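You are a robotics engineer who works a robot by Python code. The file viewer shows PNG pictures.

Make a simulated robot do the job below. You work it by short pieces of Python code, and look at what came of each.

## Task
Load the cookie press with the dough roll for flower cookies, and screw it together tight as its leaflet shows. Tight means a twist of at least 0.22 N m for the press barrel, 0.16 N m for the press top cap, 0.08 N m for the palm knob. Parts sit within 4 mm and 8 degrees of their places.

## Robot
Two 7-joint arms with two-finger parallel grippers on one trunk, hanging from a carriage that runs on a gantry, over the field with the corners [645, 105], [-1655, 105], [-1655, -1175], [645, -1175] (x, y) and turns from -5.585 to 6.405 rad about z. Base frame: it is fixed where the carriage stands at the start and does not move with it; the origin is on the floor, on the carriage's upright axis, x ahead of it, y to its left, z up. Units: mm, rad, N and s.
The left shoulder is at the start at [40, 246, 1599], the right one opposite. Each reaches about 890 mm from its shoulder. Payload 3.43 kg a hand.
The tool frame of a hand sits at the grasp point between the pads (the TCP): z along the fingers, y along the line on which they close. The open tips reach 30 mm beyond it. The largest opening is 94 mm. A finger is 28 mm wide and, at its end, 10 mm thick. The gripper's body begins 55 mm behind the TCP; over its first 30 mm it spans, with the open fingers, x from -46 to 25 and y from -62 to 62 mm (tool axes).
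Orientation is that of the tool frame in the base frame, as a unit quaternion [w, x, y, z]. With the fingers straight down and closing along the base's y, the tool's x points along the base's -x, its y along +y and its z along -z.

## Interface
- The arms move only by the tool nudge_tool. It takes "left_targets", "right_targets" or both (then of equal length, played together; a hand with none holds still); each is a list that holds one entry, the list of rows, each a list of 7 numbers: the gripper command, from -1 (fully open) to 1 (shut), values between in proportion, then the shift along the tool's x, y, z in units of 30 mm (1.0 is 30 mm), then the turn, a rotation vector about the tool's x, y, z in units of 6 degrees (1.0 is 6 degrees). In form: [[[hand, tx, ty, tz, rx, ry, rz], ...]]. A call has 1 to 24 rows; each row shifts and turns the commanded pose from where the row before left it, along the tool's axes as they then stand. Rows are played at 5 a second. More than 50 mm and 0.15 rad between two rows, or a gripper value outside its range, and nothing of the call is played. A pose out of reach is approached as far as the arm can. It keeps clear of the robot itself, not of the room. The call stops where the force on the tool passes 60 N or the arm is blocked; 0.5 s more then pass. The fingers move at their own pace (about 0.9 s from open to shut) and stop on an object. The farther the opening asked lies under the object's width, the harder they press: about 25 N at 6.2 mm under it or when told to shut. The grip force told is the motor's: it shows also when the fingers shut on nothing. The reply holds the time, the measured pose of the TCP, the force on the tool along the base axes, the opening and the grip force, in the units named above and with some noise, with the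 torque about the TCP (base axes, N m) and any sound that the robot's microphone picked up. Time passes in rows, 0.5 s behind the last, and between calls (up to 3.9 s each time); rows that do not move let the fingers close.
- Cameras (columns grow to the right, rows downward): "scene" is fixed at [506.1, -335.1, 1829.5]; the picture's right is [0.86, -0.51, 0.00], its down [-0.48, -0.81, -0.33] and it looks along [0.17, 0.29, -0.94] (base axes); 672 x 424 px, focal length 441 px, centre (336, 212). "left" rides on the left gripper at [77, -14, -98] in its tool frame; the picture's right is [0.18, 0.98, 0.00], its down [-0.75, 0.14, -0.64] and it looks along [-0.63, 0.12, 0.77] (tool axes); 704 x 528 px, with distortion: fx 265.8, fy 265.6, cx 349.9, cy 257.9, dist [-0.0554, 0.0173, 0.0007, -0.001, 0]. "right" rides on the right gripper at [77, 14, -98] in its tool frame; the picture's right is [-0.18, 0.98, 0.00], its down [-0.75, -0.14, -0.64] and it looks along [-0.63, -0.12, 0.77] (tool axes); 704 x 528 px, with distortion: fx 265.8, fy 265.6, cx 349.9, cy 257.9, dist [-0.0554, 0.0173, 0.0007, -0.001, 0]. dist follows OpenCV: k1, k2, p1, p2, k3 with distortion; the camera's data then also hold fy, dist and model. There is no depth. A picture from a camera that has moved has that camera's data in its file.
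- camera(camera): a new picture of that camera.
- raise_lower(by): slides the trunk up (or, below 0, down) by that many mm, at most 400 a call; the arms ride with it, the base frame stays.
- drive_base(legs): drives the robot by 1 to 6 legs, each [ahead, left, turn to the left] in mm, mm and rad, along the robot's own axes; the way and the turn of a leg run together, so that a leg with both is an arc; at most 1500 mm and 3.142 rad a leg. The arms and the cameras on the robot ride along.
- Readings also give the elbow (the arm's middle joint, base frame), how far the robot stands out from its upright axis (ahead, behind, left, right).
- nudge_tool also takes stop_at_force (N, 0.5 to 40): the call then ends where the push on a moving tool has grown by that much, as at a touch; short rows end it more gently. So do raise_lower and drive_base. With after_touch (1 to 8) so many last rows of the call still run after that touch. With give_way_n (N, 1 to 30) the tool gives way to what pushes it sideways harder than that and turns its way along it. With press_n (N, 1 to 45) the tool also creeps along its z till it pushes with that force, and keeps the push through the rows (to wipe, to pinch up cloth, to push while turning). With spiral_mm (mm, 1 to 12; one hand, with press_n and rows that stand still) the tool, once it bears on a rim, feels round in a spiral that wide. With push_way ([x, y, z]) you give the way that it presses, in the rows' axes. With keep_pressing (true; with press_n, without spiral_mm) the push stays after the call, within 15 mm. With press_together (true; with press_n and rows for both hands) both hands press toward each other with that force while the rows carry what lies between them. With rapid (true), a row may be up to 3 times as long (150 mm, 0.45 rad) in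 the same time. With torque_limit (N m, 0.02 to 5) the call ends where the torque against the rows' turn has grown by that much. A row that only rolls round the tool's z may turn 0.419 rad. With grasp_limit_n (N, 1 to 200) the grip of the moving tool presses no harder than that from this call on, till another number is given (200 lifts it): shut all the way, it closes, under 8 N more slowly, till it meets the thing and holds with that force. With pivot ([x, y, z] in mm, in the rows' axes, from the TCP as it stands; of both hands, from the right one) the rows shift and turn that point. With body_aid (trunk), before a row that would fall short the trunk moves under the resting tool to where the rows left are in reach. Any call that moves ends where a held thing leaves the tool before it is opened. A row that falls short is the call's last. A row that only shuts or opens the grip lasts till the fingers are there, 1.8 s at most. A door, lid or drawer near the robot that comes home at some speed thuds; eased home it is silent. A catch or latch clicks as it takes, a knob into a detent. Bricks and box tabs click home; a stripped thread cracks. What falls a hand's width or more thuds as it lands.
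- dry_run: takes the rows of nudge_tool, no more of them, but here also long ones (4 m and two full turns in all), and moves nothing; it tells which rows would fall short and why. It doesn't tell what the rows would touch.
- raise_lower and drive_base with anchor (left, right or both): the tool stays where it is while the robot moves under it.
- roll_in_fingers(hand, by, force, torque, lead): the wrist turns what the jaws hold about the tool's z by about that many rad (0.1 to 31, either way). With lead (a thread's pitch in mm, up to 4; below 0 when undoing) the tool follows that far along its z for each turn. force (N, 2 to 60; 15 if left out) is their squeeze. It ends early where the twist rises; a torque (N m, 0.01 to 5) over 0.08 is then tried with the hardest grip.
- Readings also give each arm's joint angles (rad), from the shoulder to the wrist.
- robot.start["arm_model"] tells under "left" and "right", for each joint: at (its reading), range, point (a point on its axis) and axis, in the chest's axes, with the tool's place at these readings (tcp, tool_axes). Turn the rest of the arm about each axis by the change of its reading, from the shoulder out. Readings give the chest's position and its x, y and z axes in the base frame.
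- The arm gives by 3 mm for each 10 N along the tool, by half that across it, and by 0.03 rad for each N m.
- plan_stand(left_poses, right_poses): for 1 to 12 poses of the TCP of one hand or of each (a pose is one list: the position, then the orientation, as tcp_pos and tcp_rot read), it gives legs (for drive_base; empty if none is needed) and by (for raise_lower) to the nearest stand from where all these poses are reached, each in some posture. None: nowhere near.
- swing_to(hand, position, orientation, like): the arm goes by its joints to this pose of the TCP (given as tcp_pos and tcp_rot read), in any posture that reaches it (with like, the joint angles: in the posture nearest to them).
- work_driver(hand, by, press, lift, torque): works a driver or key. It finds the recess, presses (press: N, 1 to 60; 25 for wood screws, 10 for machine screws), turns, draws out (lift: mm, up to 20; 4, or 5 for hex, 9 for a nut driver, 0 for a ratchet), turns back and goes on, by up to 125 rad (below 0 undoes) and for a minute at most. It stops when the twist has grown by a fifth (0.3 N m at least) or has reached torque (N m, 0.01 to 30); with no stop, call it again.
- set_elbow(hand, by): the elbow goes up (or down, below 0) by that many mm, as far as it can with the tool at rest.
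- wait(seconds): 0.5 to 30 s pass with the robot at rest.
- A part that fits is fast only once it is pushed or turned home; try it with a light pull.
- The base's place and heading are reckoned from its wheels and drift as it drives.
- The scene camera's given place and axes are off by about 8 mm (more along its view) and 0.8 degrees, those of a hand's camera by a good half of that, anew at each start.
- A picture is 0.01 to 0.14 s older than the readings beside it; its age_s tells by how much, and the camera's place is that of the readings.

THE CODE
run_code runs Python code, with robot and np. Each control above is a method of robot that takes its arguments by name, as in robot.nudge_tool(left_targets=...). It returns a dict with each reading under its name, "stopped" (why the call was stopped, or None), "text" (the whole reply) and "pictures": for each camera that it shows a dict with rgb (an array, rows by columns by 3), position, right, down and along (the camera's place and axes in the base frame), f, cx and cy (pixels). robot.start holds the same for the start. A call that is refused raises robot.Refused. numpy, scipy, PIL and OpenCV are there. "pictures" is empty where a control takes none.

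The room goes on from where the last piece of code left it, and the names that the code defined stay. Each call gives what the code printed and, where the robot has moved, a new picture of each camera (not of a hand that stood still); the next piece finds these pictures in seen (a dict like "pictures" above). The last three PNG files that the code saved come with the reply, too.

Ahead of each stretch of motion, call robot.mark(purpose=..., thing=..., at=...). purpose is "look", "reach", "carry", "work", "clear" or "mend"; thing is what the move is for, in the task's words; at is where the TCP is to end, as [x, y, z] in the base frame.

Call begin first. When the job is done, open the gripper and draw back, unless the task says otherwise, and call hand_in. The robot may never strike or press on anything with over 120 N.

Request:
begin()

```text
The code runs in /workdir/runs/start0.
time: 0.0
left_tcp_pos: [438.0, 154.2, 1099.8]
left_tcp_rot: [0.0, 0.001, 1.0, 0.0]
left_ft_force: [-0.1, -0.1, 0.0]
left_moment: [0.0, -0.04, -0.02]
left_opening: 94.1
left_grasp_force: 0.1
left_joint angles: [0.044, -0.005, -0.236, 1.693, 0.03, -1.735, 0.206]
left_elbow: [83.6, 236.1, 1261.9]
right_tcp_pos: [472.1, -331.6, 1106.2]
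right_tcp_rot: [0.001, 0.001, 1.0, 0.0]
right_ft_force: [0.0, -0.3, 0.1]
right_moment: [0.0, 0.02, 0.0]
right_opening: 94.2
right_grasp_force: 0.0
right_joint angles: [0.14, 0.03, 0.187, 1.593, 0.019, -1.735, -0.208]
right_elbow: [114.4, -262.3, 1270.3]
trunk travel left (down, up): [-752.0, 29.0]
robot x, y, heading: [1.9, 2.3, 0.002]
stands out: [518.0, 94.0, 304.0, 393.0]
chest position: [-0.4, -0.8, 1598.4]
chest axes: [[1.0, 0.0, 0.0], [0.0, 1.0, 0.0], [0.0, 0.0, 1.0]]
at 0 s; pictures: scene, right, left
```

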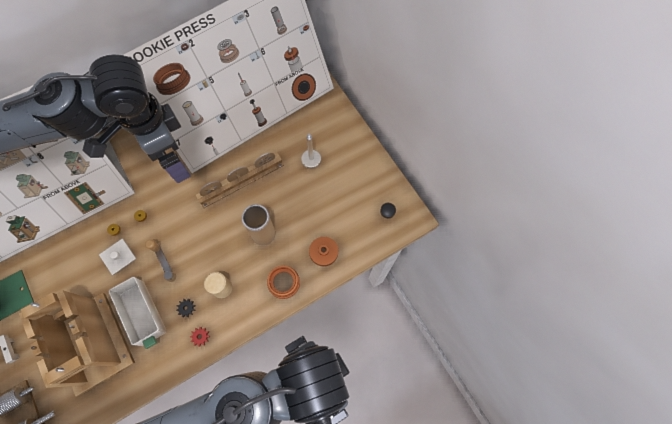

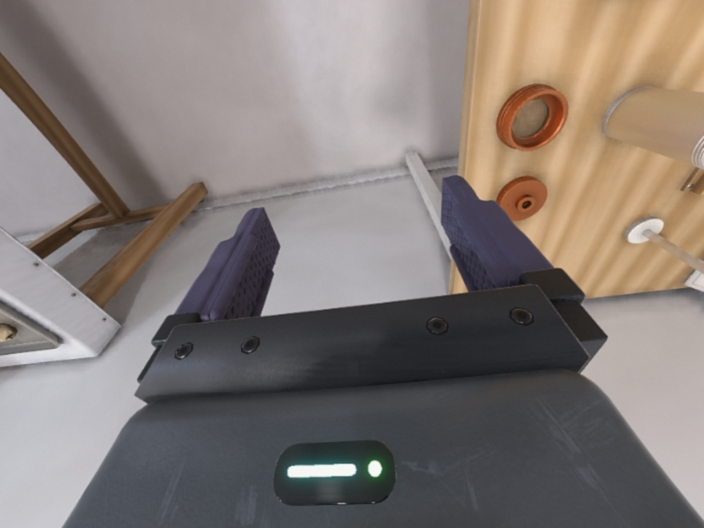

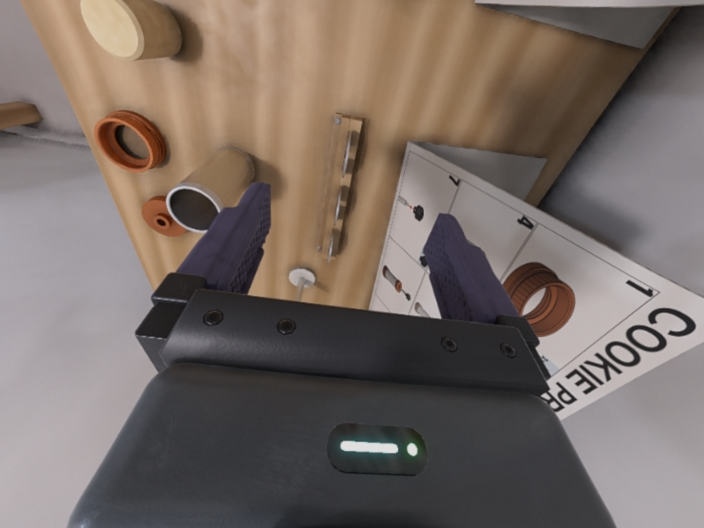

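```python
from PIL import Image
import cv2, json
S=robot.start
print(S.keys())
for k,v in S['pictures'].items():
    print(k,{a:(b if a!='rgb' else b.shape) for a,b in v.items()})
print(S['arm_model'])
def crop(p,box,scale,name):
    rgb=p['rgb'] if isinstance(p,dict) else p
    im=Image.fromarray(np.asarray(rgb).astype(np.uint8)).crop(box)
    im=im.resize((int(im.width*scale),int(im.height*scale)),Image.BICUBIC); im.save(name)
crop(S['pictures']['scene'],(130,0,350,190),6,'a.png')
crop(S['pictures']['scene'],(170,120,420,330),5,'b.png')
```

```text
dict_keys(['stopped', 'text', 'time', 'left_tcp_pos', 'left_tcp_rot', 'left_ft_force', 'left_moment', 'left_opening', 'left_grasp_force', 'left_joint angles', 'left_elbow', 'right_tcp_pos', 'right_tcp_rot', 'right_ft_force', 'right_moment', 'right_opening', 'right_grasp_force', 'right_joint angles', 'right_elbow', 'trunk travel left (down, up)', 'robot x, y, heading', 'stands out', 'chest position', 'chest axes', 'pictures', 'arm_model'])
scene {'position': array([ 506.1, -335.1, 1829.5]), 'right': array([ 0.8585, -0.5129,  0.    ]), 'down': array([-0.4832, -0.8089, -0.3349]), 'along': array([ 0.1718,  0.2875, -0.9423]), 'f': 440.9, 'cx': 336.0, 'cy': 212.0, 'age_s': 0.083, 'rgb': (424, 672, 3)}
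right {'position': array([ 394.5, -316. , 1203.9]), 'right': array([1.848e-01, 9.828e-01, 5.000e-04]), 'down': array([ 0.7537, -0.142 ,  0.6417]), 'along': array([ 0.6307, -0.1182, -0.7669]), 'f': 265.8, 'cx': 349.9, 'cy': 257.9, 'fy': 265.6, 'dist': array([-0.0554,  0.0173,  0.0007, -0.001 ,  0.    ]), 'model': 'radial', 'age_s': 0.027, 'rgb': (528, 704, 3)}
left {'position': array([ 358. ,  139.4, 1197.3]), 'right': array([-0.1839,  0.9829,  0.    ]), 'down': array([0.7536, 0.141 , 0.642 ]), 'along': array([ 0.6311,  0.1181, -0.7667]), 'f': 265.8, 'cx': 349.9, 'cy': 257.9, 'fy': 265.6, 'dist': array([-0.0554,  0.0173,  0.0007, -0.001 ,  0.    ]), 'model': 'radial', 'age_s': 0.015, 'rgb': (528, 704, 3)}
{'left': {'at': [0.04276, -0.00524, -0.23649, 1.69227, 0.03037, -1.73521, 0.2063], 'range': [[-1.15192, 2.96706], [-0.40143, 2.56563], [-2.56563, 2.56563], [0.03491, 2.51327], [-1.46608, 1.46608], [-2.00713, 2.00713], [-3.00197, 3.00197]], 'point': [[40.0, 173.2, 0.0], [40.0, 246.2, 0.0], [44.4, 245.7, -101.5], [84.9, 237.1, -337.1], [361.3, 170.4, -321.7], [436.8, 154.6, -308.9], [436.8, 154.6, -363.9]], 'axis': [[0.0, -1.0, 0.0], [0.9991, 0.0, 0.0428], [-0.0428, 0.0052, 0.9991], [-0.2343, -0.9722, -0.005], [-0.1602, 0.0335, 0.9865], [-0.205, -0.9788, 0.0], [0.0, 0.0, 1.0]], 'slides': [False, False, False, False, False, False, False], 'tcp': [436.8, 154.6, -498.9], 'tool_axes': [[-1.0, 0.0001, 0.0], [0.0001, 1.0, 0.0], [0.0, 0.0, -1.0]]}, 'right': {'at': [0.1391, 0.0295, 0.18605, 1.59331, 0.01885, -1.73556, -0.20682], 'range': [[-1.15192, 2.96706], [-0.40143, 2.56563], [-2.56563, 2.56563], [0.03491, 2.51327], [-1.46608, 1.46608], [-2.00713, 2.00713], [-3.00197, 3.00197]], 'point': [[40.0, -173.2, 0.0], [40.0, -246.2, 0.0], [54.1, -249.2, -100.6], [117.4, -262.0, -330.9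], [396.7, -315.2, -315.4], [472.1, -331.0, -302.6], [472.1, -331.0, -357.6]], 'axis': [[0.0, -1.0, 0.0], [-0.9903, 0.0, -0.1386], [0.1386, -0.0295, -0.9899], [-0.1872, -0.9823, 0.0031], [0.1605, -0.0337, -0.9865], [-0.2055, -0.9787, 0.0], [0.0, 0.0, -1.0]], 'slides': [False, False, False, False, False, False, False], 'tcp': [472.1, -331.0, -492.6], 'tool_axes': [[-1.0, 0.0001, 0.0], [0.0001, 1.0, 0.0], [0.0, 0.0, -1.0]]}}
at 0 s; pictures: a.png, b.png
```

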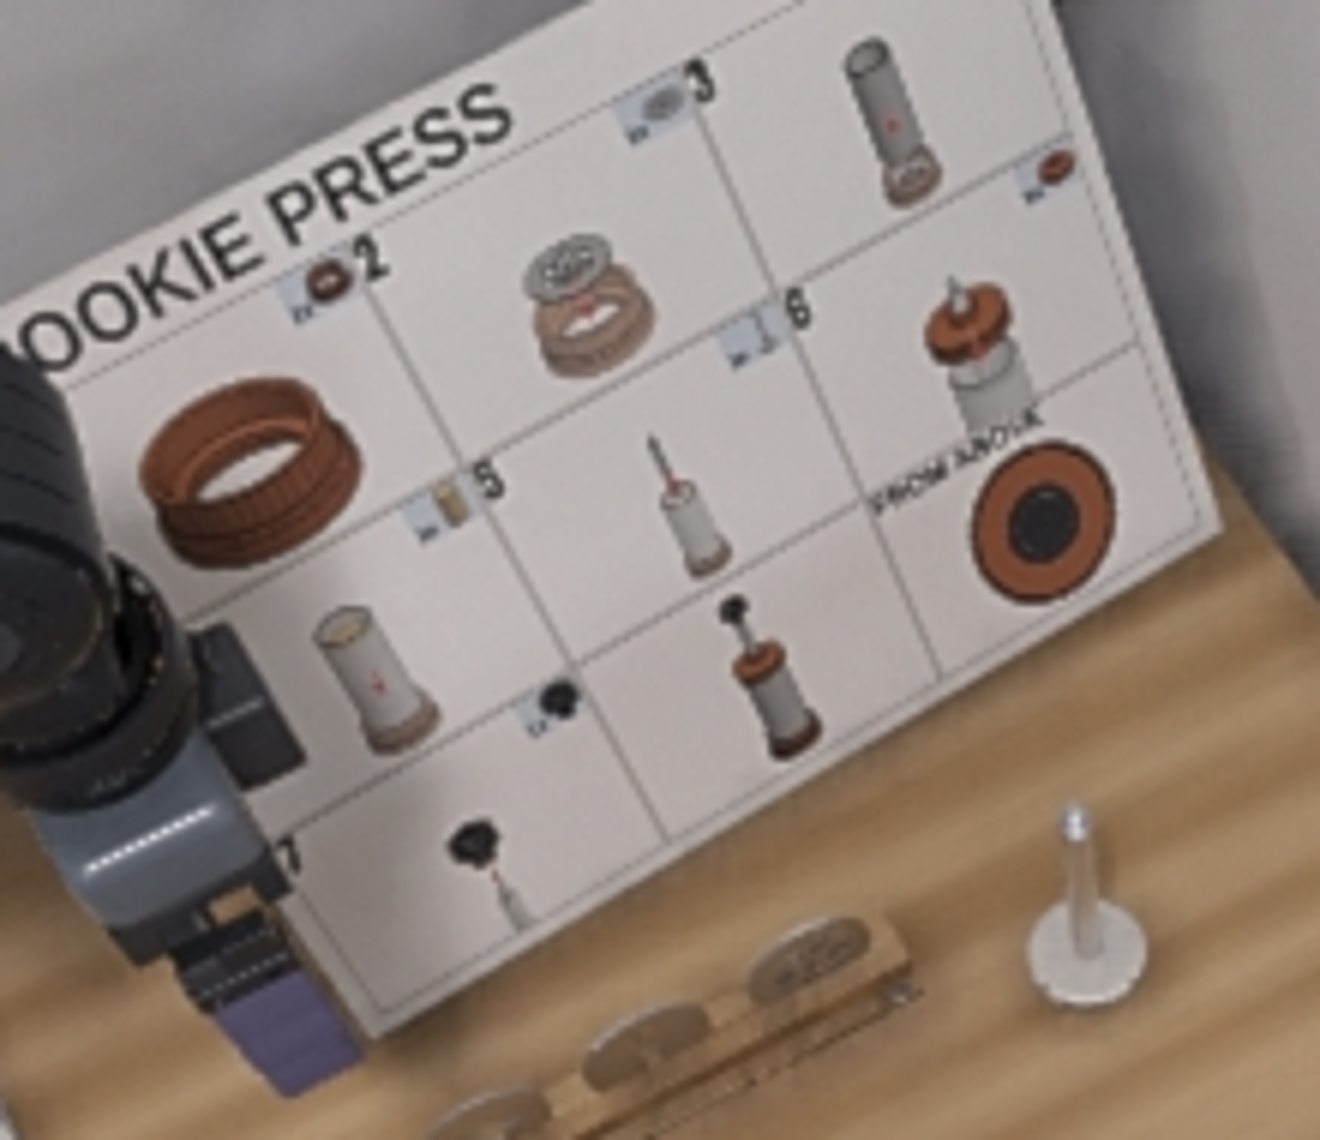

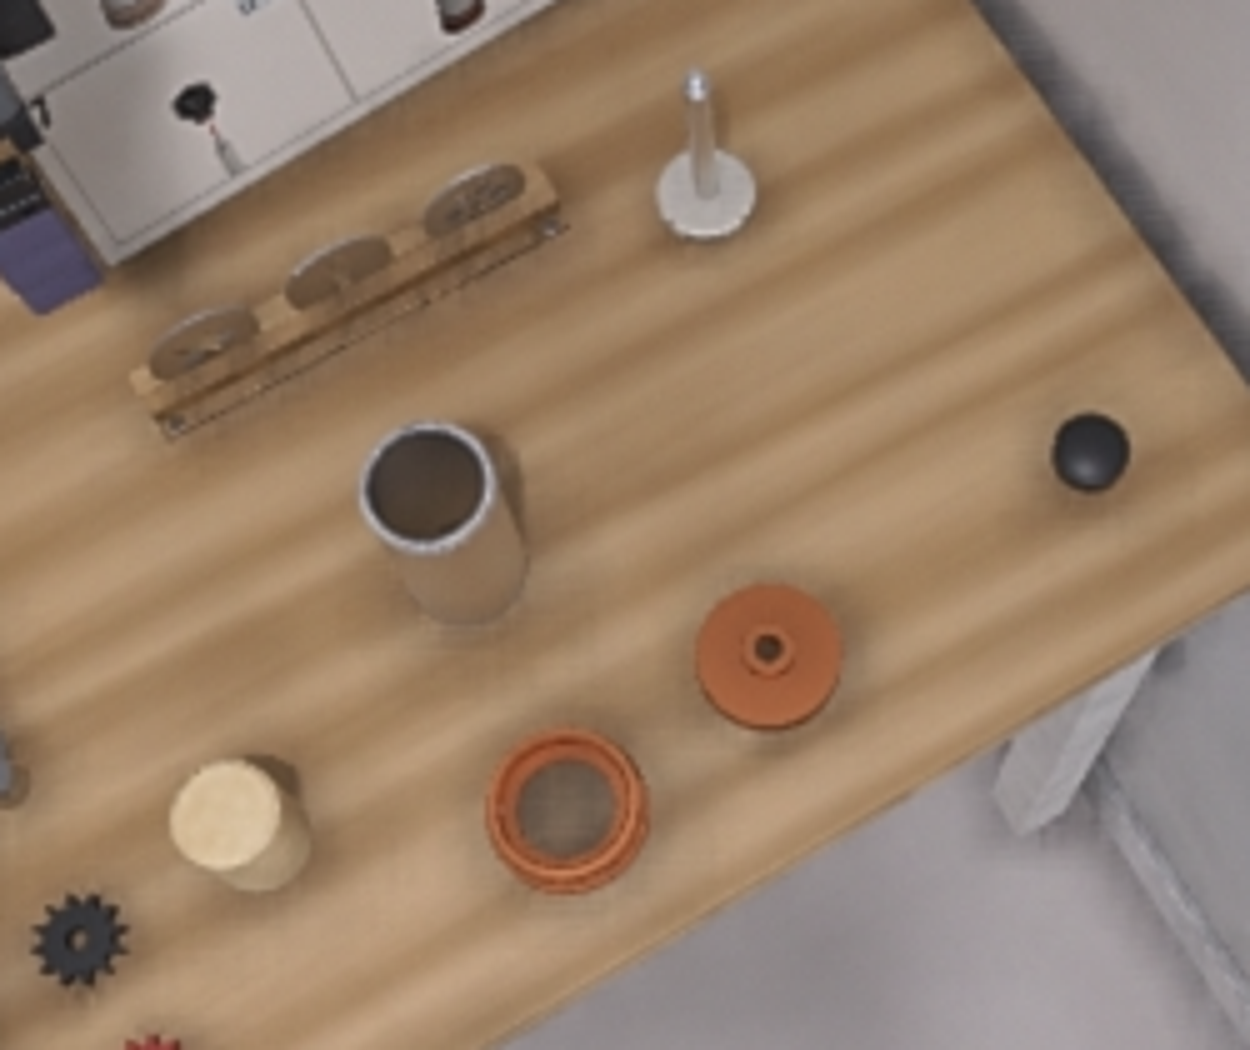

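```python
def avg(cam,n=6):
    ps=[]
    for i in range(n):
        r=robot.camera(camera=cam); ps.append(r['pictures'][cam])
    p=dict(ps[-1]); p['rgb']=np.mean([q['rgb'].astype(float) for q in ps],0)
    for k in ['position','right','down','along']:
        p[k]=np.mean([q[k] for q in ps],0)
    return p,r
P0={}
for c in ['scene','left','right']:
    P0[c],r=avg(c,8)
print(r['text'])
crop(P0['scene'],(185,140,295,215),11,'a.png')
crop(P0['left'],(60,0,400,320),4,'b.png')
crop(P0['right'],(470,50,704,290),5,'c.png')
```

```text
taken
at 0 s; pictures: a.png, b.png, c.png
```

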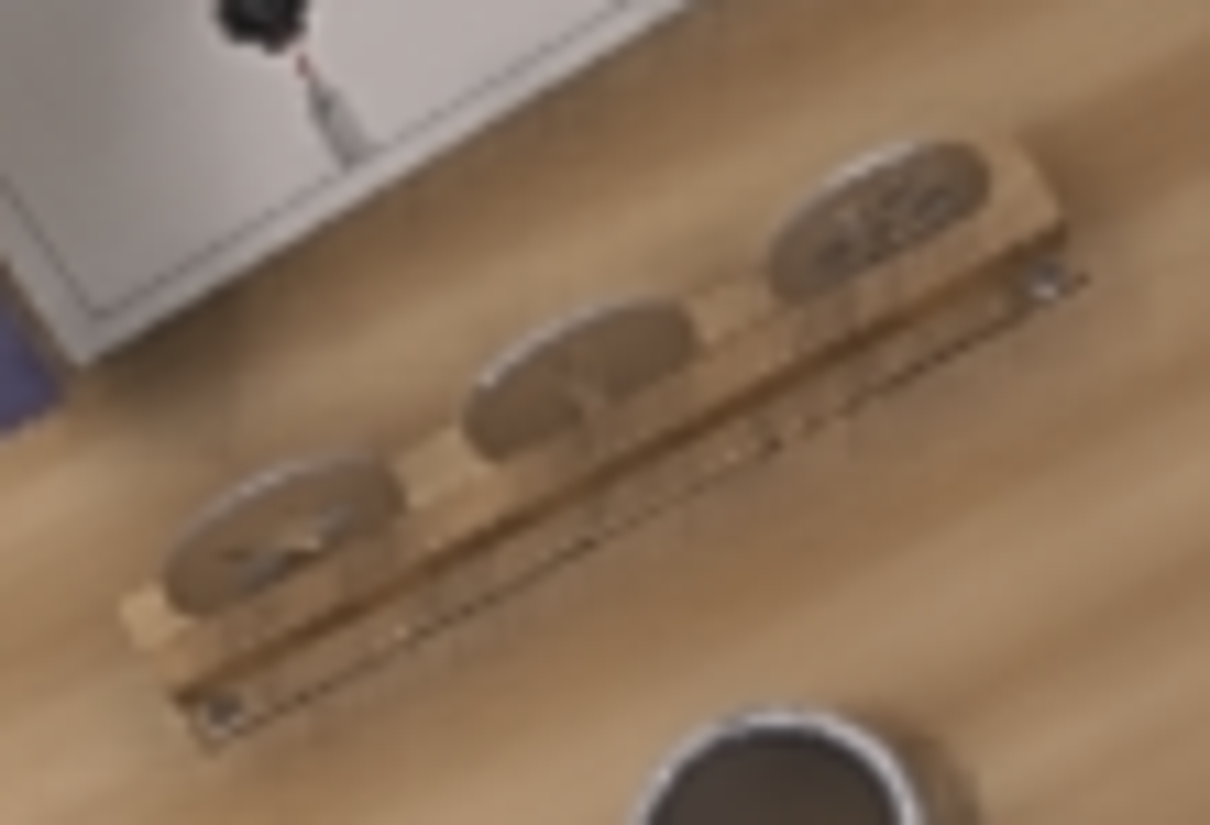

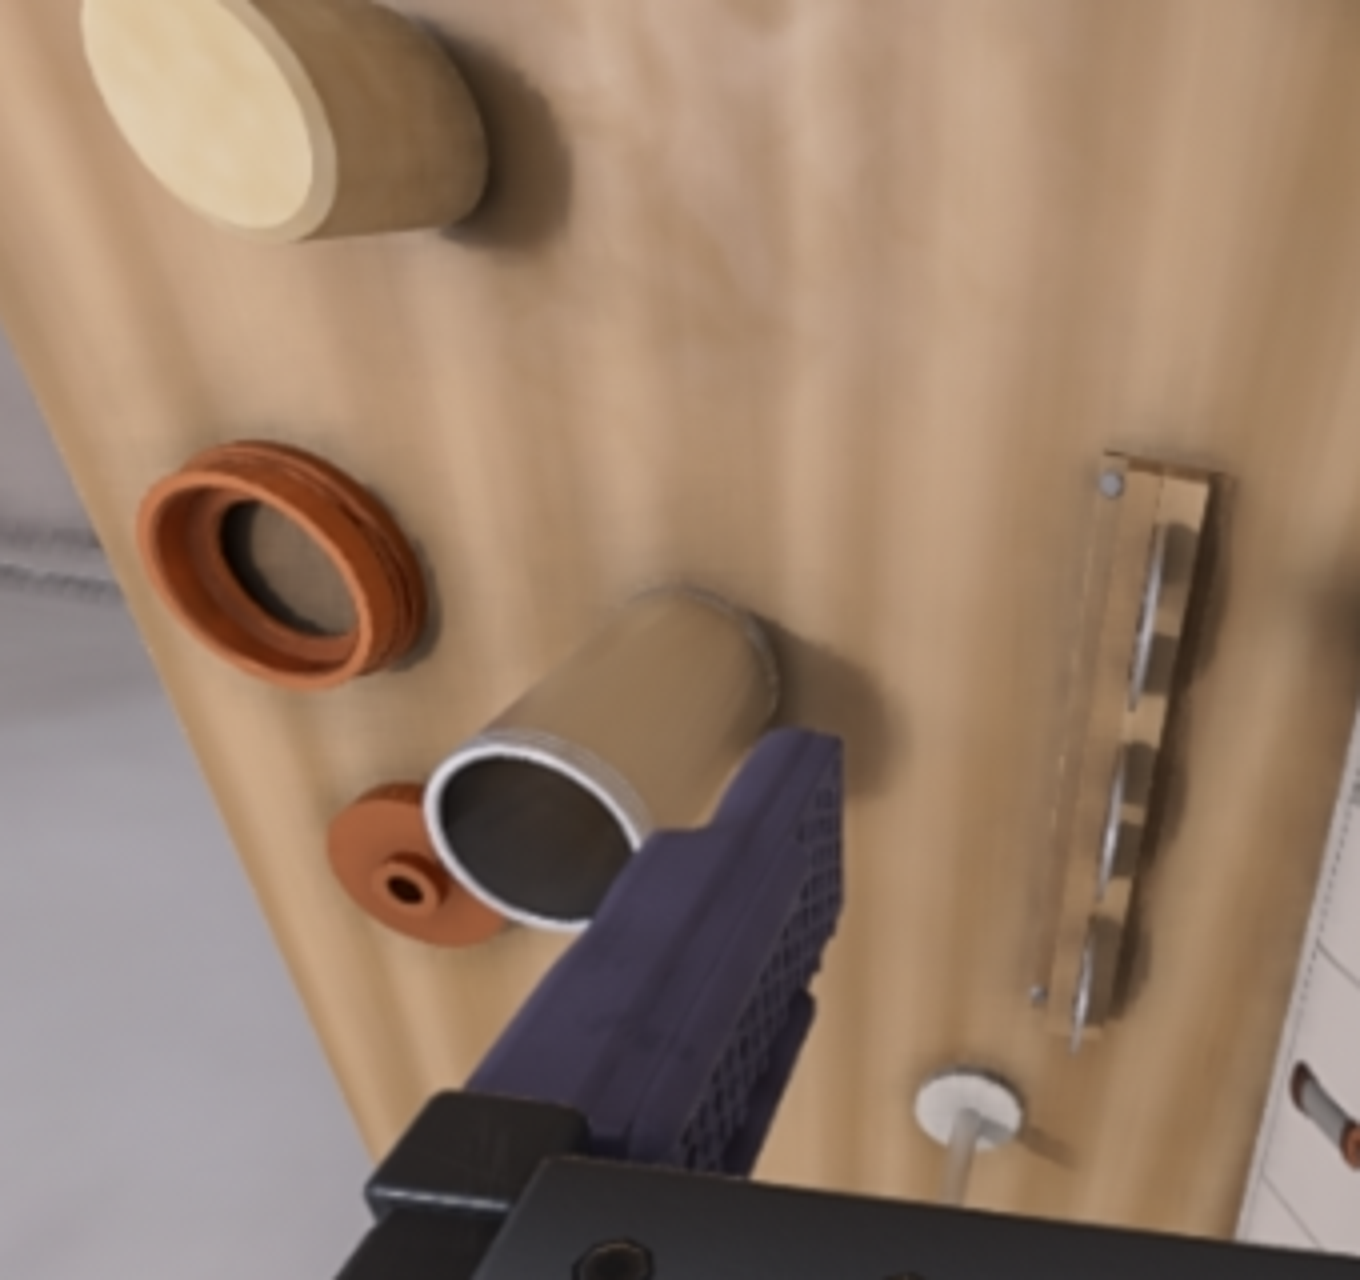

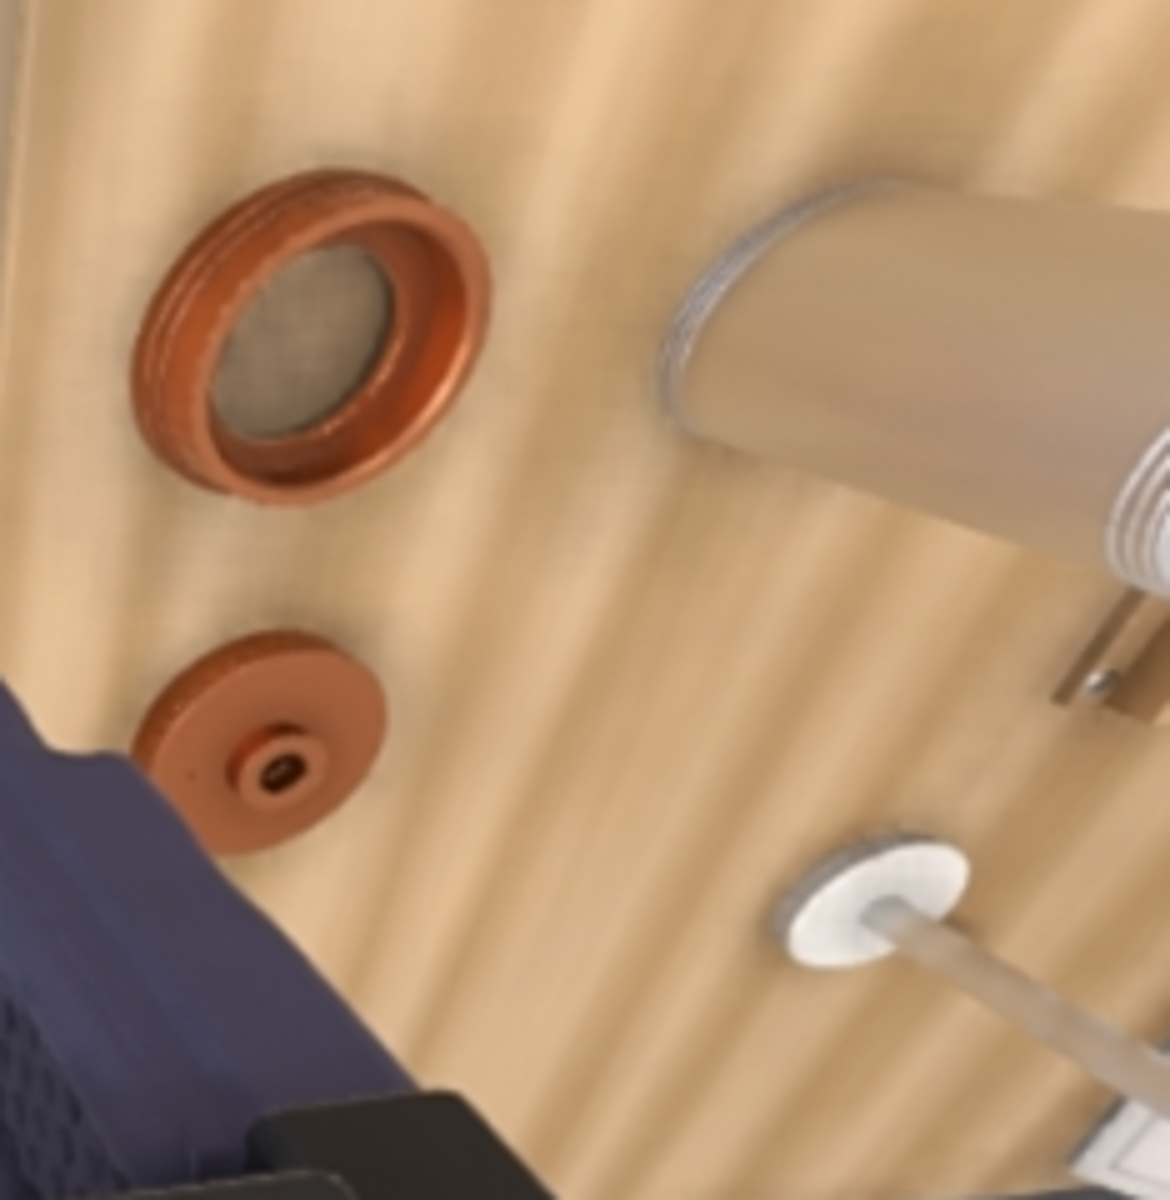

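```python
from scipy.spatial.transform import Rotation as Rot
from scipy.optimize import least_squares
def Kd(p):
    K=np.array([[p['f'],0,p['cx']],[0,p.get('fy',p['f']),p['cy']],[0,0,1.]])
    return K,np.array(p.get('dist',np.zeros(5)),float)
def CR(p): return np.array([p['right'],p['down'],p['along']]).T
def ray(p,uv):
    K,d=Kd(p)
    x=cv2.undistortPointsIter(np.array([[uv]],float),K,d,None,None,(3,50,1e-9))[0,0]
    v=CR(p)@np.array([x[0],x[1],1]); return np.array(p['position']),v/np.linalg.norm(v)
def proj(p,X):
    K,d=Kd(p); X=np.atleast_2d(X).astype(float)
    Y=(X-p['position'])@CR(p)
    return cv2.projectPoints(Y,np.zeros(3),np.zeros(3),K,d)[0][:,0]
def onz(p,uv,z):
    o,v=ray(p,uv); return o+v*(z-o[2])/v[2]
def tri(*obs):
    A=np.zeros((3,3));b=np.zeros(3);rs=[]
    for p,uv in obs:
        o,v=ray(p,uv);M=np.eye(3)-np.outer(v,v);A+=M;b+=M@o;rs.append((o,M))
    X=np.linalg.solve(A,b)
    return X.round(1),[round(float(np.linalg.norm(M@(X-o))),1) for o,M in rs]
def U(box,s,x,y): return (box[0]+x/s-.5,box[1]+y/s-.5)
sc=lambda x,y:(P0['scene'],U((170,120),5,x,y))
le=lambda x,y:(P0['left'],U((60,0),4,x,y))
ri=lambda x,y:(P0['right'],U((470,50),5,x,y))
print('cap hole',tri(le(404,888),ri(283,772)),tri(le(404,888),ri(283,772),sc(768,648)))
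print('ring top',tri(le(264,578),ri(342,347)),tri(le(264,578),ri(342,347),sc(564,803)))
print('plunger base',tri(le(968,1112),ri(878,905)),tri(le(968,1112),ri(878,905),sc(706,190)))
print('barrel top',tri(le(537,836),sc(428,487)))
print('dough top',tri(le(198,85),sc(225,813)))
print('rack screw',tri(le(1040,993),ri(1100,684)),tri(le(1040,993),ri(1100,684),sc(549,230)))
print('rack screw2',tri(le(1111,483),sc(175,424)))
```

```text
cap hole (array([ 615.4, -100. ,  867. ]), [2.7, 2.7]) (array([ 613.5, -101. ,  867.7]), [2.2, 3.8, 2.8])
ring top (array([ 500.9, -111.6,  869. ]), [0.6, 0.6]) (array([ 500.4, -114. ,  868.3]), [1.6, 2.7, 3.7])
plunger base (array([707.4, 115.2, 854.7]), [4.5, 4.5]) (array([704.8, 114.7, 856.4]), [3.8, 5.4, 1.9])
barrel top (array([515.2,   7.4, 962. ]), [1.2, 1.2])
dough top (array([377.3, -58. , 911.8]), [1.8, 1.8])
rack screw (array([635.3, 139.7, 852.5]), [4.5, 4.5]) (array([630.7, 137.4, 855.6]), [3.5, 6.7, 4.1])
rack screw2 (array([429.9, 137. , 860.4]), [2.7, 2.7])
at 0 s; pictures: none, as the robot has not moved
```

```python
from PIL import ImageDraw
def q2R(q): return Rot.from_quat([q[1],q[2],q[3],q[0]]).as_matrix()
def R2q(R):
    q=Rot.from_matrix(R).as_quat(); return [q[3],q[0],q[1],q[2]]
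def show(p,box,s,name,lines=(),pts=(),gain=1.0,gamma=1.0):
    rgb=np.clip(255*(np.asarray(p['rgb'],float)/255*gain)**gamma,0,255)
    im=Image.fromarray(rgb.astype(np.uint8)).crop(box)
    im=im.resize((int(im.width*s),int(im.height*s)),Image.BICUBIC); d=ImageDraw.Draw(im)
    cols=['lime','cyan','red','yellow','magenta','blue','white']
    T=lambda uv:[((u+.5-box[0])*s,(v+.5-box[1])*s) for u,v in uv]
    for i,L in enumerate(lines): d.line(T(proj(p,L)),fill=cols[i%7],width=1)
    for i,Q in enumerate(pts):
        for x,y in T(Q): d.ellipse([x-1.5,y-1.5,x+1.5,y+1.5],fill=cols[i%7])
    if name: im.save(name)
    return im
for h in ['left','right']:
    t=np.array(S[h+'_tcp_pos']);R=q2R(S[h+'_tcp_rot']);p=P0[h]
    print(h,R.T@(p['position']-t),(R.T@CR(p)).T.round(4), p['position'])
    Ls=[t+np.array([[-14,sg*47,-30],[-14,sg*47,30],[14,sg*47,30],[14,sg*47,-30]])@R.T for sg in(1,-1)]
    show(p,(120,160,620,420),3,h+'.png',Ls,gamma=.6)
show(P0['scene'],(60,40,220,200),7,'a.png',gamma=.6)
print(r.keys())
```

```text
left [ 79.97024003 -14.95997024 -97.5       ] [[ 0.1859  0.9825  0.    ]
 [-0.7533  0.1425 -0.642 ]
 [-0.6309  0.1194  0.7667]] [ 358.   139.4 1197.3]
right [ 77.43548993  15.44496451 -97.85503549] [[-1.828e-01  9.832e-01 -1.000e-04]
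 [-7.553e-01 -1.405e-01 -6.402e-01]
 [-6.294e-01 -1.169e-01  7.682e-01]] [ 394.5 -316.  1203.9]
dict_keys(['stopped', 'text', 'taken', 'pictures'])
at 0 s; pictures: left.png, right.png, a.png
```

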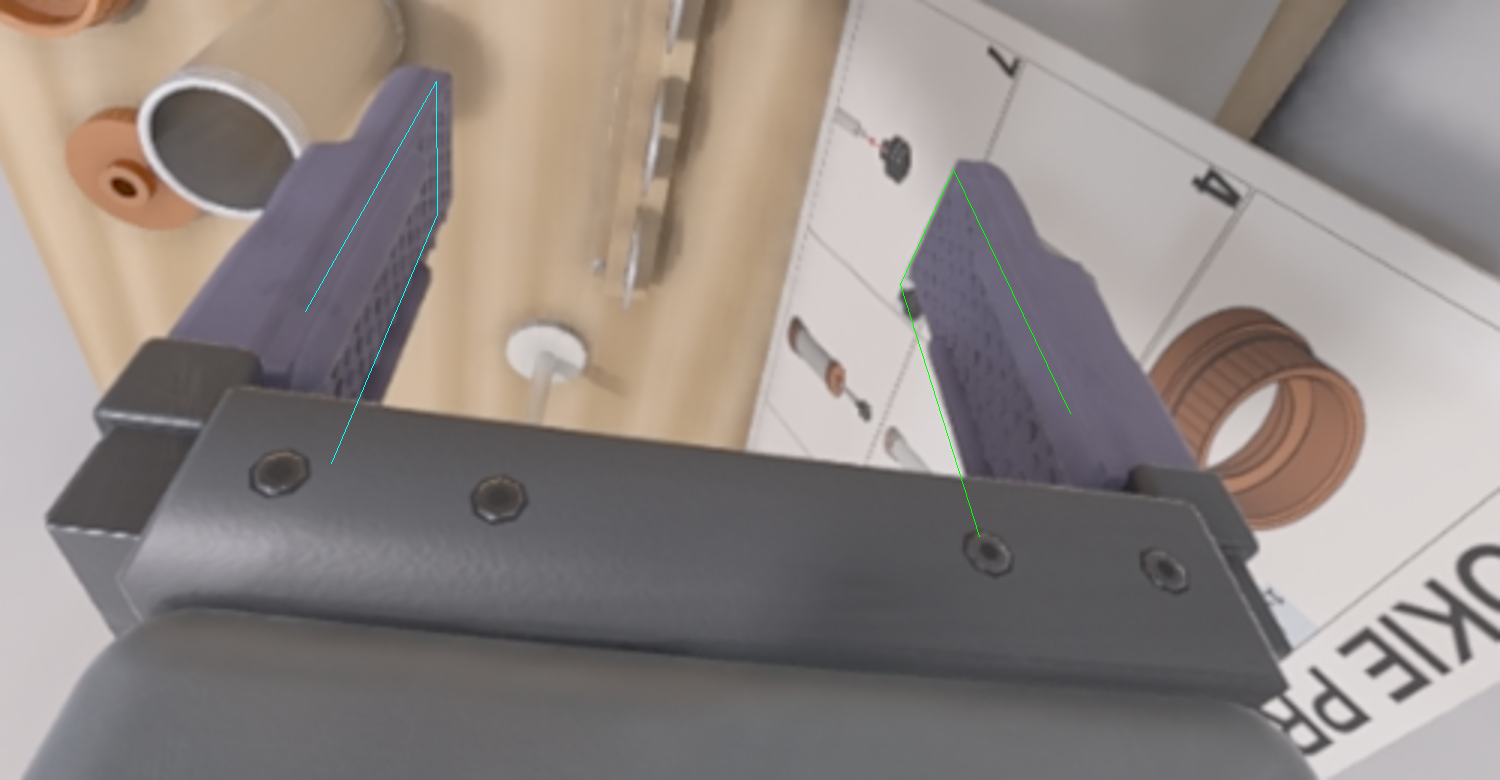

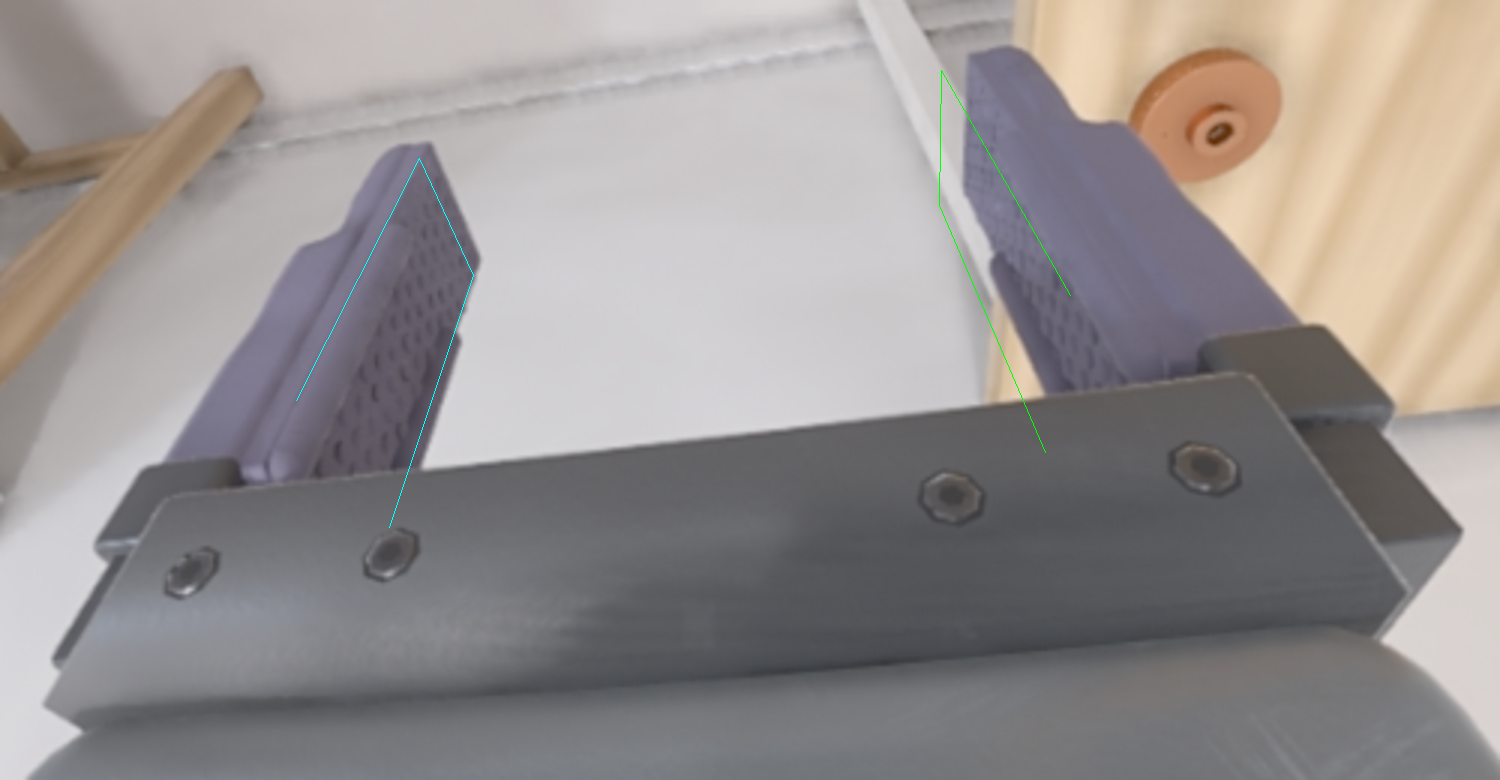

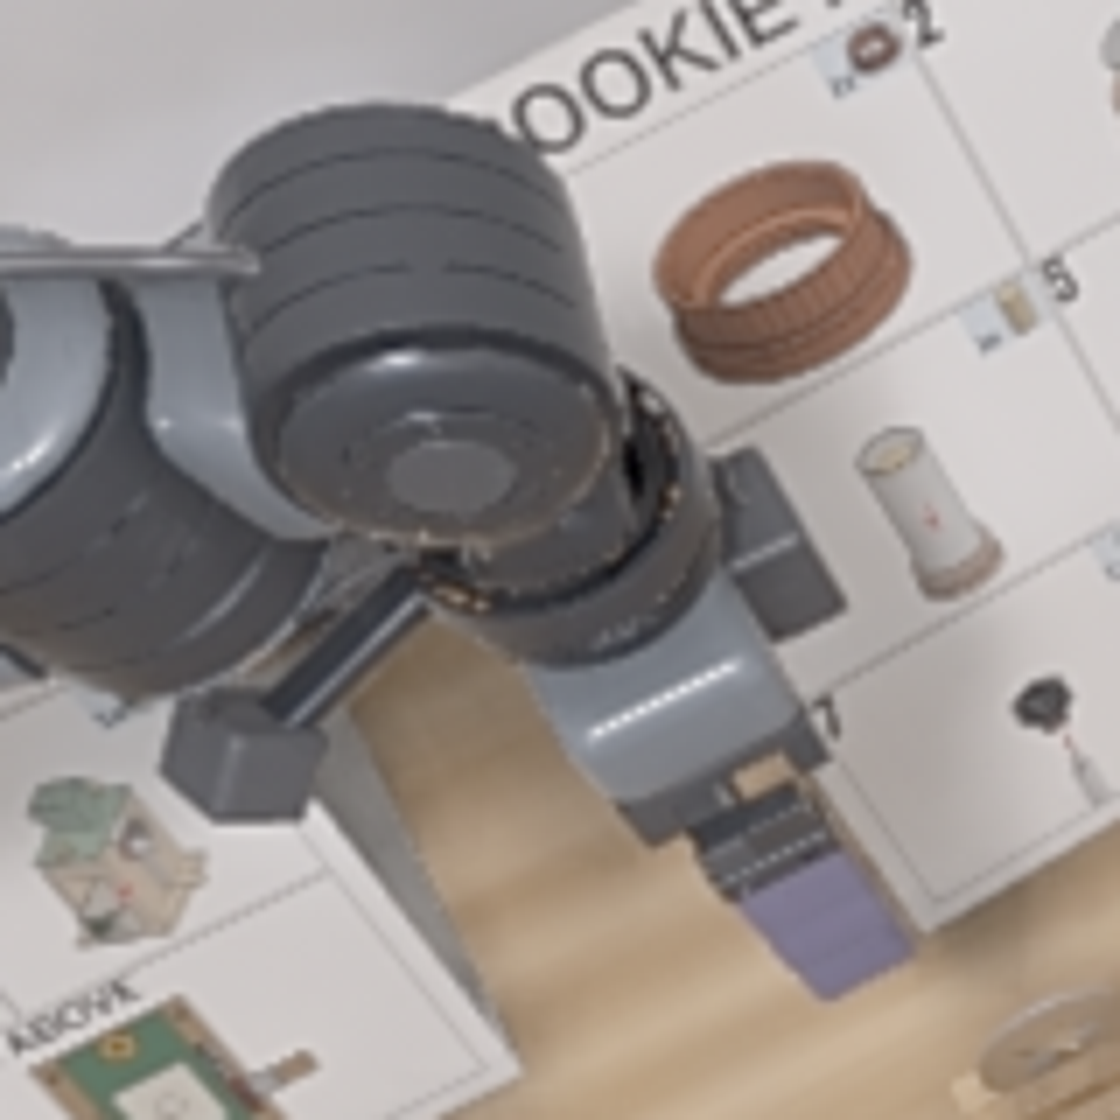

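```python
def tile(ims,name,cols=2):
    w=max(i.width for i in ims);h=max(i.height for i in ims);rows=(len(ims)+cols-1)//cols
    o=Image.new('RGB',(w*cols,h*rows))
    for k,i in enumerate(ims): o.paste(i,((k%cols)*w,(k//cols)*h))
    o.save(name)
tile([show(P0['left'],(230,175,290,255),10,None,gamma=.7),show(P0['left'],(410,200,470,280),10,None,gamma=.7)],'a.png')
tile([show(P0['right'],(230,195,290,275),10,None,gamma=.7),show(P0['right'],(425,165,485,245),10,None,gamma=.7)],'b.png')
print(r['taken'])
print(robot.dry_run.__doc__, robot.nudge_tool.__doc__)
```

```text
None None
at 0 s; pictures: a.png, b.png
```

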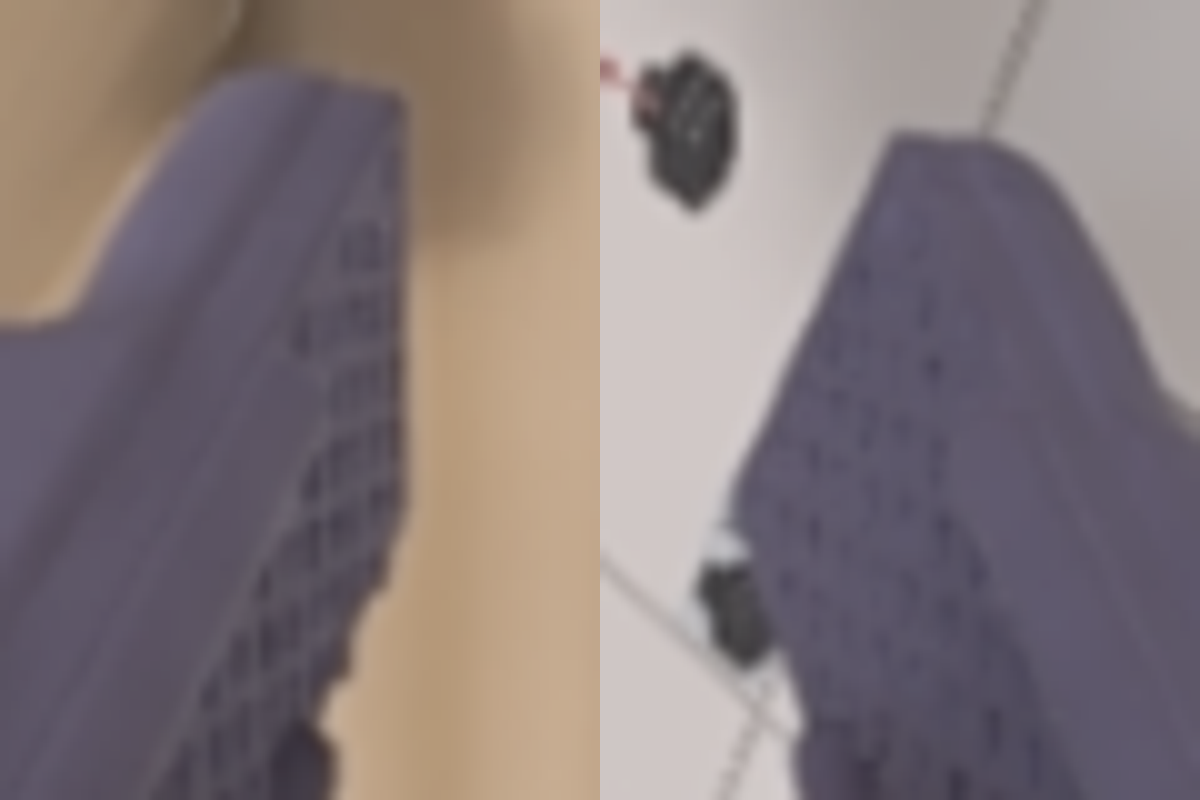

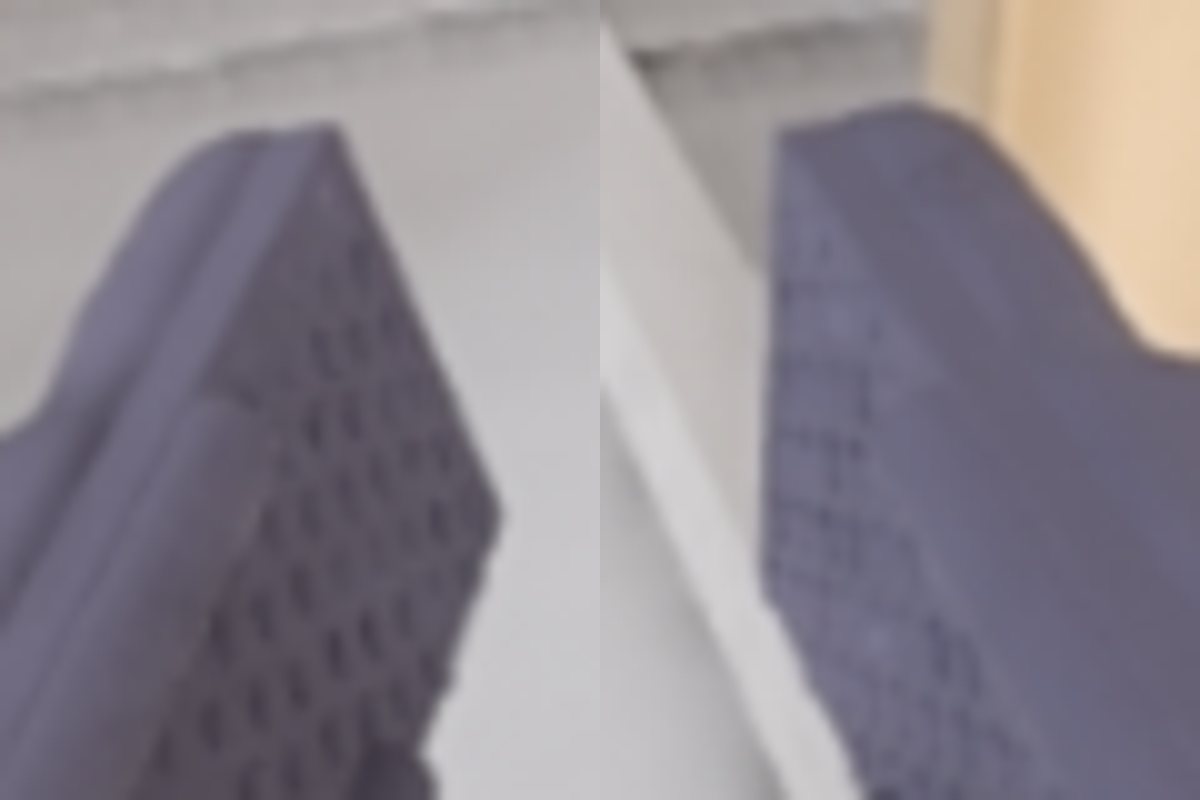

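```python
AM=S['arm_model']
def FK(h,q,chest=None,axes=None,allp=False):
    m=AM[h];R=np.eye(3);t=np.zeros(3);pts=[]
    for i in range(7):
        a=np.array(m['axis'][i]);a=a/np.linalg.norm(a);p=np.array(m['point'][i])
        pts.append(R@p+t)
        Ri=Rot.from_rotvec(a*(q[i]-m['at'][i])).as_matrix()
        t=t+R@(p-Ri@p);R=R@Ri
    tp=R@np.array(m['tcp'])+t;TR=R@np.array(m['tool_axes']).T;pts=np.array(pts)
    if chest is not None:
        A=np.array(axes).T;tp=A@tp+chest;TR=A@TR;pts=pts@A.T+chest
    return (tp,TR,pts) if allp else (tp,TR)
for h in['left','right']: print(FK(h,S[h+'_joint angles'],S['chest position'],S['chest axes'])[0],S[h+'_tcp_pos'])
def orth(M):
    u,_,v=np.linalg.svd(M);return u@v
NOM={'left':(np.array([77,-14,-98.]),orth(np.array([[.1843,.9829,0],[-.7540,.1414,-.6414],[-.6304,.1182,.7672]]).T)),
     'right':(np.array([77,14,-98.]),orth(np.array([[-.1843,.9829,0],[-.7540,-.1414,-.6414],[-.6304,-.1182,.7672]]).T))}
def mk(p,pos,R):
    q=dict(p);q['position']=pos;q['right'],q['down'],q['along']=R.T;return q
def handcam(h,d,t=np.zeros(3),R=np.eye(3),p=None):
    p=P0[h] if p is None else p
    return mk(p,t+R@(NOM[h][0]+d[:3]),R@Rot.from_rotvec(d[3:6]).as_matrix()@NOM[h][1])
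def scenecam(d,p=None):
    s=P0['scene'];return mk(s if p is None else p,s['position']+d[:3],Rot.from_rotvec(d[3:6]).as_matrix()@orth(CR(s)))
B=(120,160)
tips={'left':[U((230,175),10,407,92),U((230,175),10,408,510),U((410,200),10,293,130),U((410,200),10,130,495)],
      'right':[U((230,195),10,337,120),U((230,195),10,504,515),U((425,165),10,174,130),U((425,165),10,160,585)]}
rail={'left':[U(B,3,*x) for x in[(279,472),(498,498),(988,553),(1164,570),(228,390),(1192,503)]],
      'right':[U(B,3,*x) for x in[(191,572),(391,554),(951,497),(1205,468),(165,498),(1251,373)]]}
def gripres(dl,dr,g):
    w,y,z=g[:3];T=np.array([[w,-y,z],[-w,-y,z],[w,y,z],[-w,y,z]])
    Q=np.array([[g[3],-g[5],g[4]],[g[3],-g[6],g[4]],[g[3],g[6],g[4]],[g[3],g[5],g[4]],[g[7],-g[8],g[9]],[g[7],g[8],g[9]]])
    r=[]
    for h,d in(('left',dl),('right',dr)):
        c=handcam(h,d)
        r+=list(((proj(c,T)-tips[h])/.5).ravel())+list(((proj(c,Q)-rail[h])/np.array([.4]*4+[.8]*2)[:,None]).ravel())
        r+=list(d[:3]/3)+list(d[3:]/.006)
    r+=[(w-14)/.7,(y-47.05)/.3,(z-30)/.5]
    return r
obs0={'caphole':[le(404,888),ri(283,772),sc(768,648)],'ringtop':[le(264,578),ri(342,347),sc(564,803)],
 'plb':[le(968,1112),ri(878,905),sc(706,190)],'bar':[le(537,836),sc(428,487)],'s1':[le(1040,993),ri(1100,684),sc(549,230)],'s2':[le(1111,483),sc(175,424)]}
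T0={'left':(np.array([436.6,154.3,1099.5]),np.diag([-1.,1,-1])),'right':(np.array([472,-331,1106.]),np.diag([-1.,1,-1]))}
nm=lambda p:[k for k in P0 if P0[k] is p][0]
def f(x):
    r=gripres(x[:6],x[6:12],x[18:28]);ds=x[12:18]
    r+=list(ds[:3]/7)+list(ds[3:]/.01)
    C={'left':handcam('left',x[:6],*T0['left']),'right':handcam('right',x[6:12],*T0['right']),'scene':scenecam(ds)}
    for i,(k,o) in enumerate(obs0.items()):
        for p,uv in o: r+=list((proj(C[nm(p)],x[28+3*i:31+3*i])[0]-uv)/(1.5 if k in('ringtop','bar') else .6))
    return np.array(r)
x0=np.r_[np.zeros(18),14,47,30,25,-60,40,25,25,47,-55,np.concatenate([tri(*o)[0] for o in obs0.values()])]
s=least_squares(f,x0,x_scale='jac');x=s.x
np.set_printoptions(precision=3,suppress=True,linewidth=160)
sd=np.sqrt(np.diag(np.linalg.inv(s.jac.T@s.jac)))
print(s.cost,len(s.fun)-len(x));print(x[:18].reshape(3,6));print(sd[:18].reshape(3,6));print(x[18:28]);print(dict(zip(obs0,x[28:].reshape(-1,3))))
print(s.fun.round(1))
CAL={'left':x[:6].copy(),'right':x[6:12].copy(),'scene':x[12:18].copy()};G=x[18:28].copy()
C0={'left':handcam('left',x[:6],*T0['left']),'right':handcam('right',x[6:12],*T0['right']),'scene':scenecam(x[12:18])}
```

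```text
[ 437.21244144  154.05331352 1100.23556718] [438.0, 154.2, 1099.8]
[ 472.12455896 -332.43511845 1106.1202179 ] [472.1, -331.6, 1106.2]
11.56112145257801 47
[[ 3.122 -1.712 -2.946  0.005 -0.008  0.003]
 [-3.985 -2.338  1.245  0.003  0.007 -0.007]
 [ 0.949  0.027 -1.56  -0.001 -0.001 -0.01 ]]
[[0.715 0.439 0.945 0.002 0.004 0.002]
 [0.683 0.331 0.92  0.002 0.004 0.002]
 [5.569 5.321 5.646 0.005 0.006 0.005]]
[ 13.462  47.045  30.039  22.855 -61.919  39.368  21.597  22.26   47.107 -53.352]
{'caphole': array([ 615.285, -105.408,  869.02 ]), 'ringtop': array([ 501.61 , -117.602,  870.219]), 'plb': array([708.531, 111.707, 854.067]), 'bar': array([518.746,   3.566, 963.556]), 's1': array([635.753, 135.632, 851.382]), 's2': array([434.488, 135.505, 857.698])}
[-0.2 -0.1  0.1  0.5  0.2  0.  -0.4  0.1 -0.5  0.2  0.6  0.7 -0.1 -0.6  0.1 -0.2  0.2 -1.3 -0.2  0.6  1.  -0.6 -1.   0.9 -1.3  0.5 -0.2  0.3  0.2  0.   0.1
 -0.2 -0.3 -0.6  0.2 -0.2 -0.3 -0.1  0.5  0.1 -0.3  0.1 -0.1  0.3  0.   0.4 -1.3 -0.8  0.4  0.5  1.2 -1.2 -0.8 -0.   0.1  0.1  0.  -0.2 -0.1 -0.1 -1.  -0.
 -0.1  0.   0.1 -0.  -0.   0.  -0.3 -0.1  0.5 -0.7 -0.1  0.5  0.2 -0.1  0.4 -0.4  0.8  0.1  0.2 -0.1  0.3 -0.5  0.2  0.  -0.9  0.9 -0.9  0.   0.  -0.   0. ]
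at 0 s; pictures: none, as the robot has not moved
```

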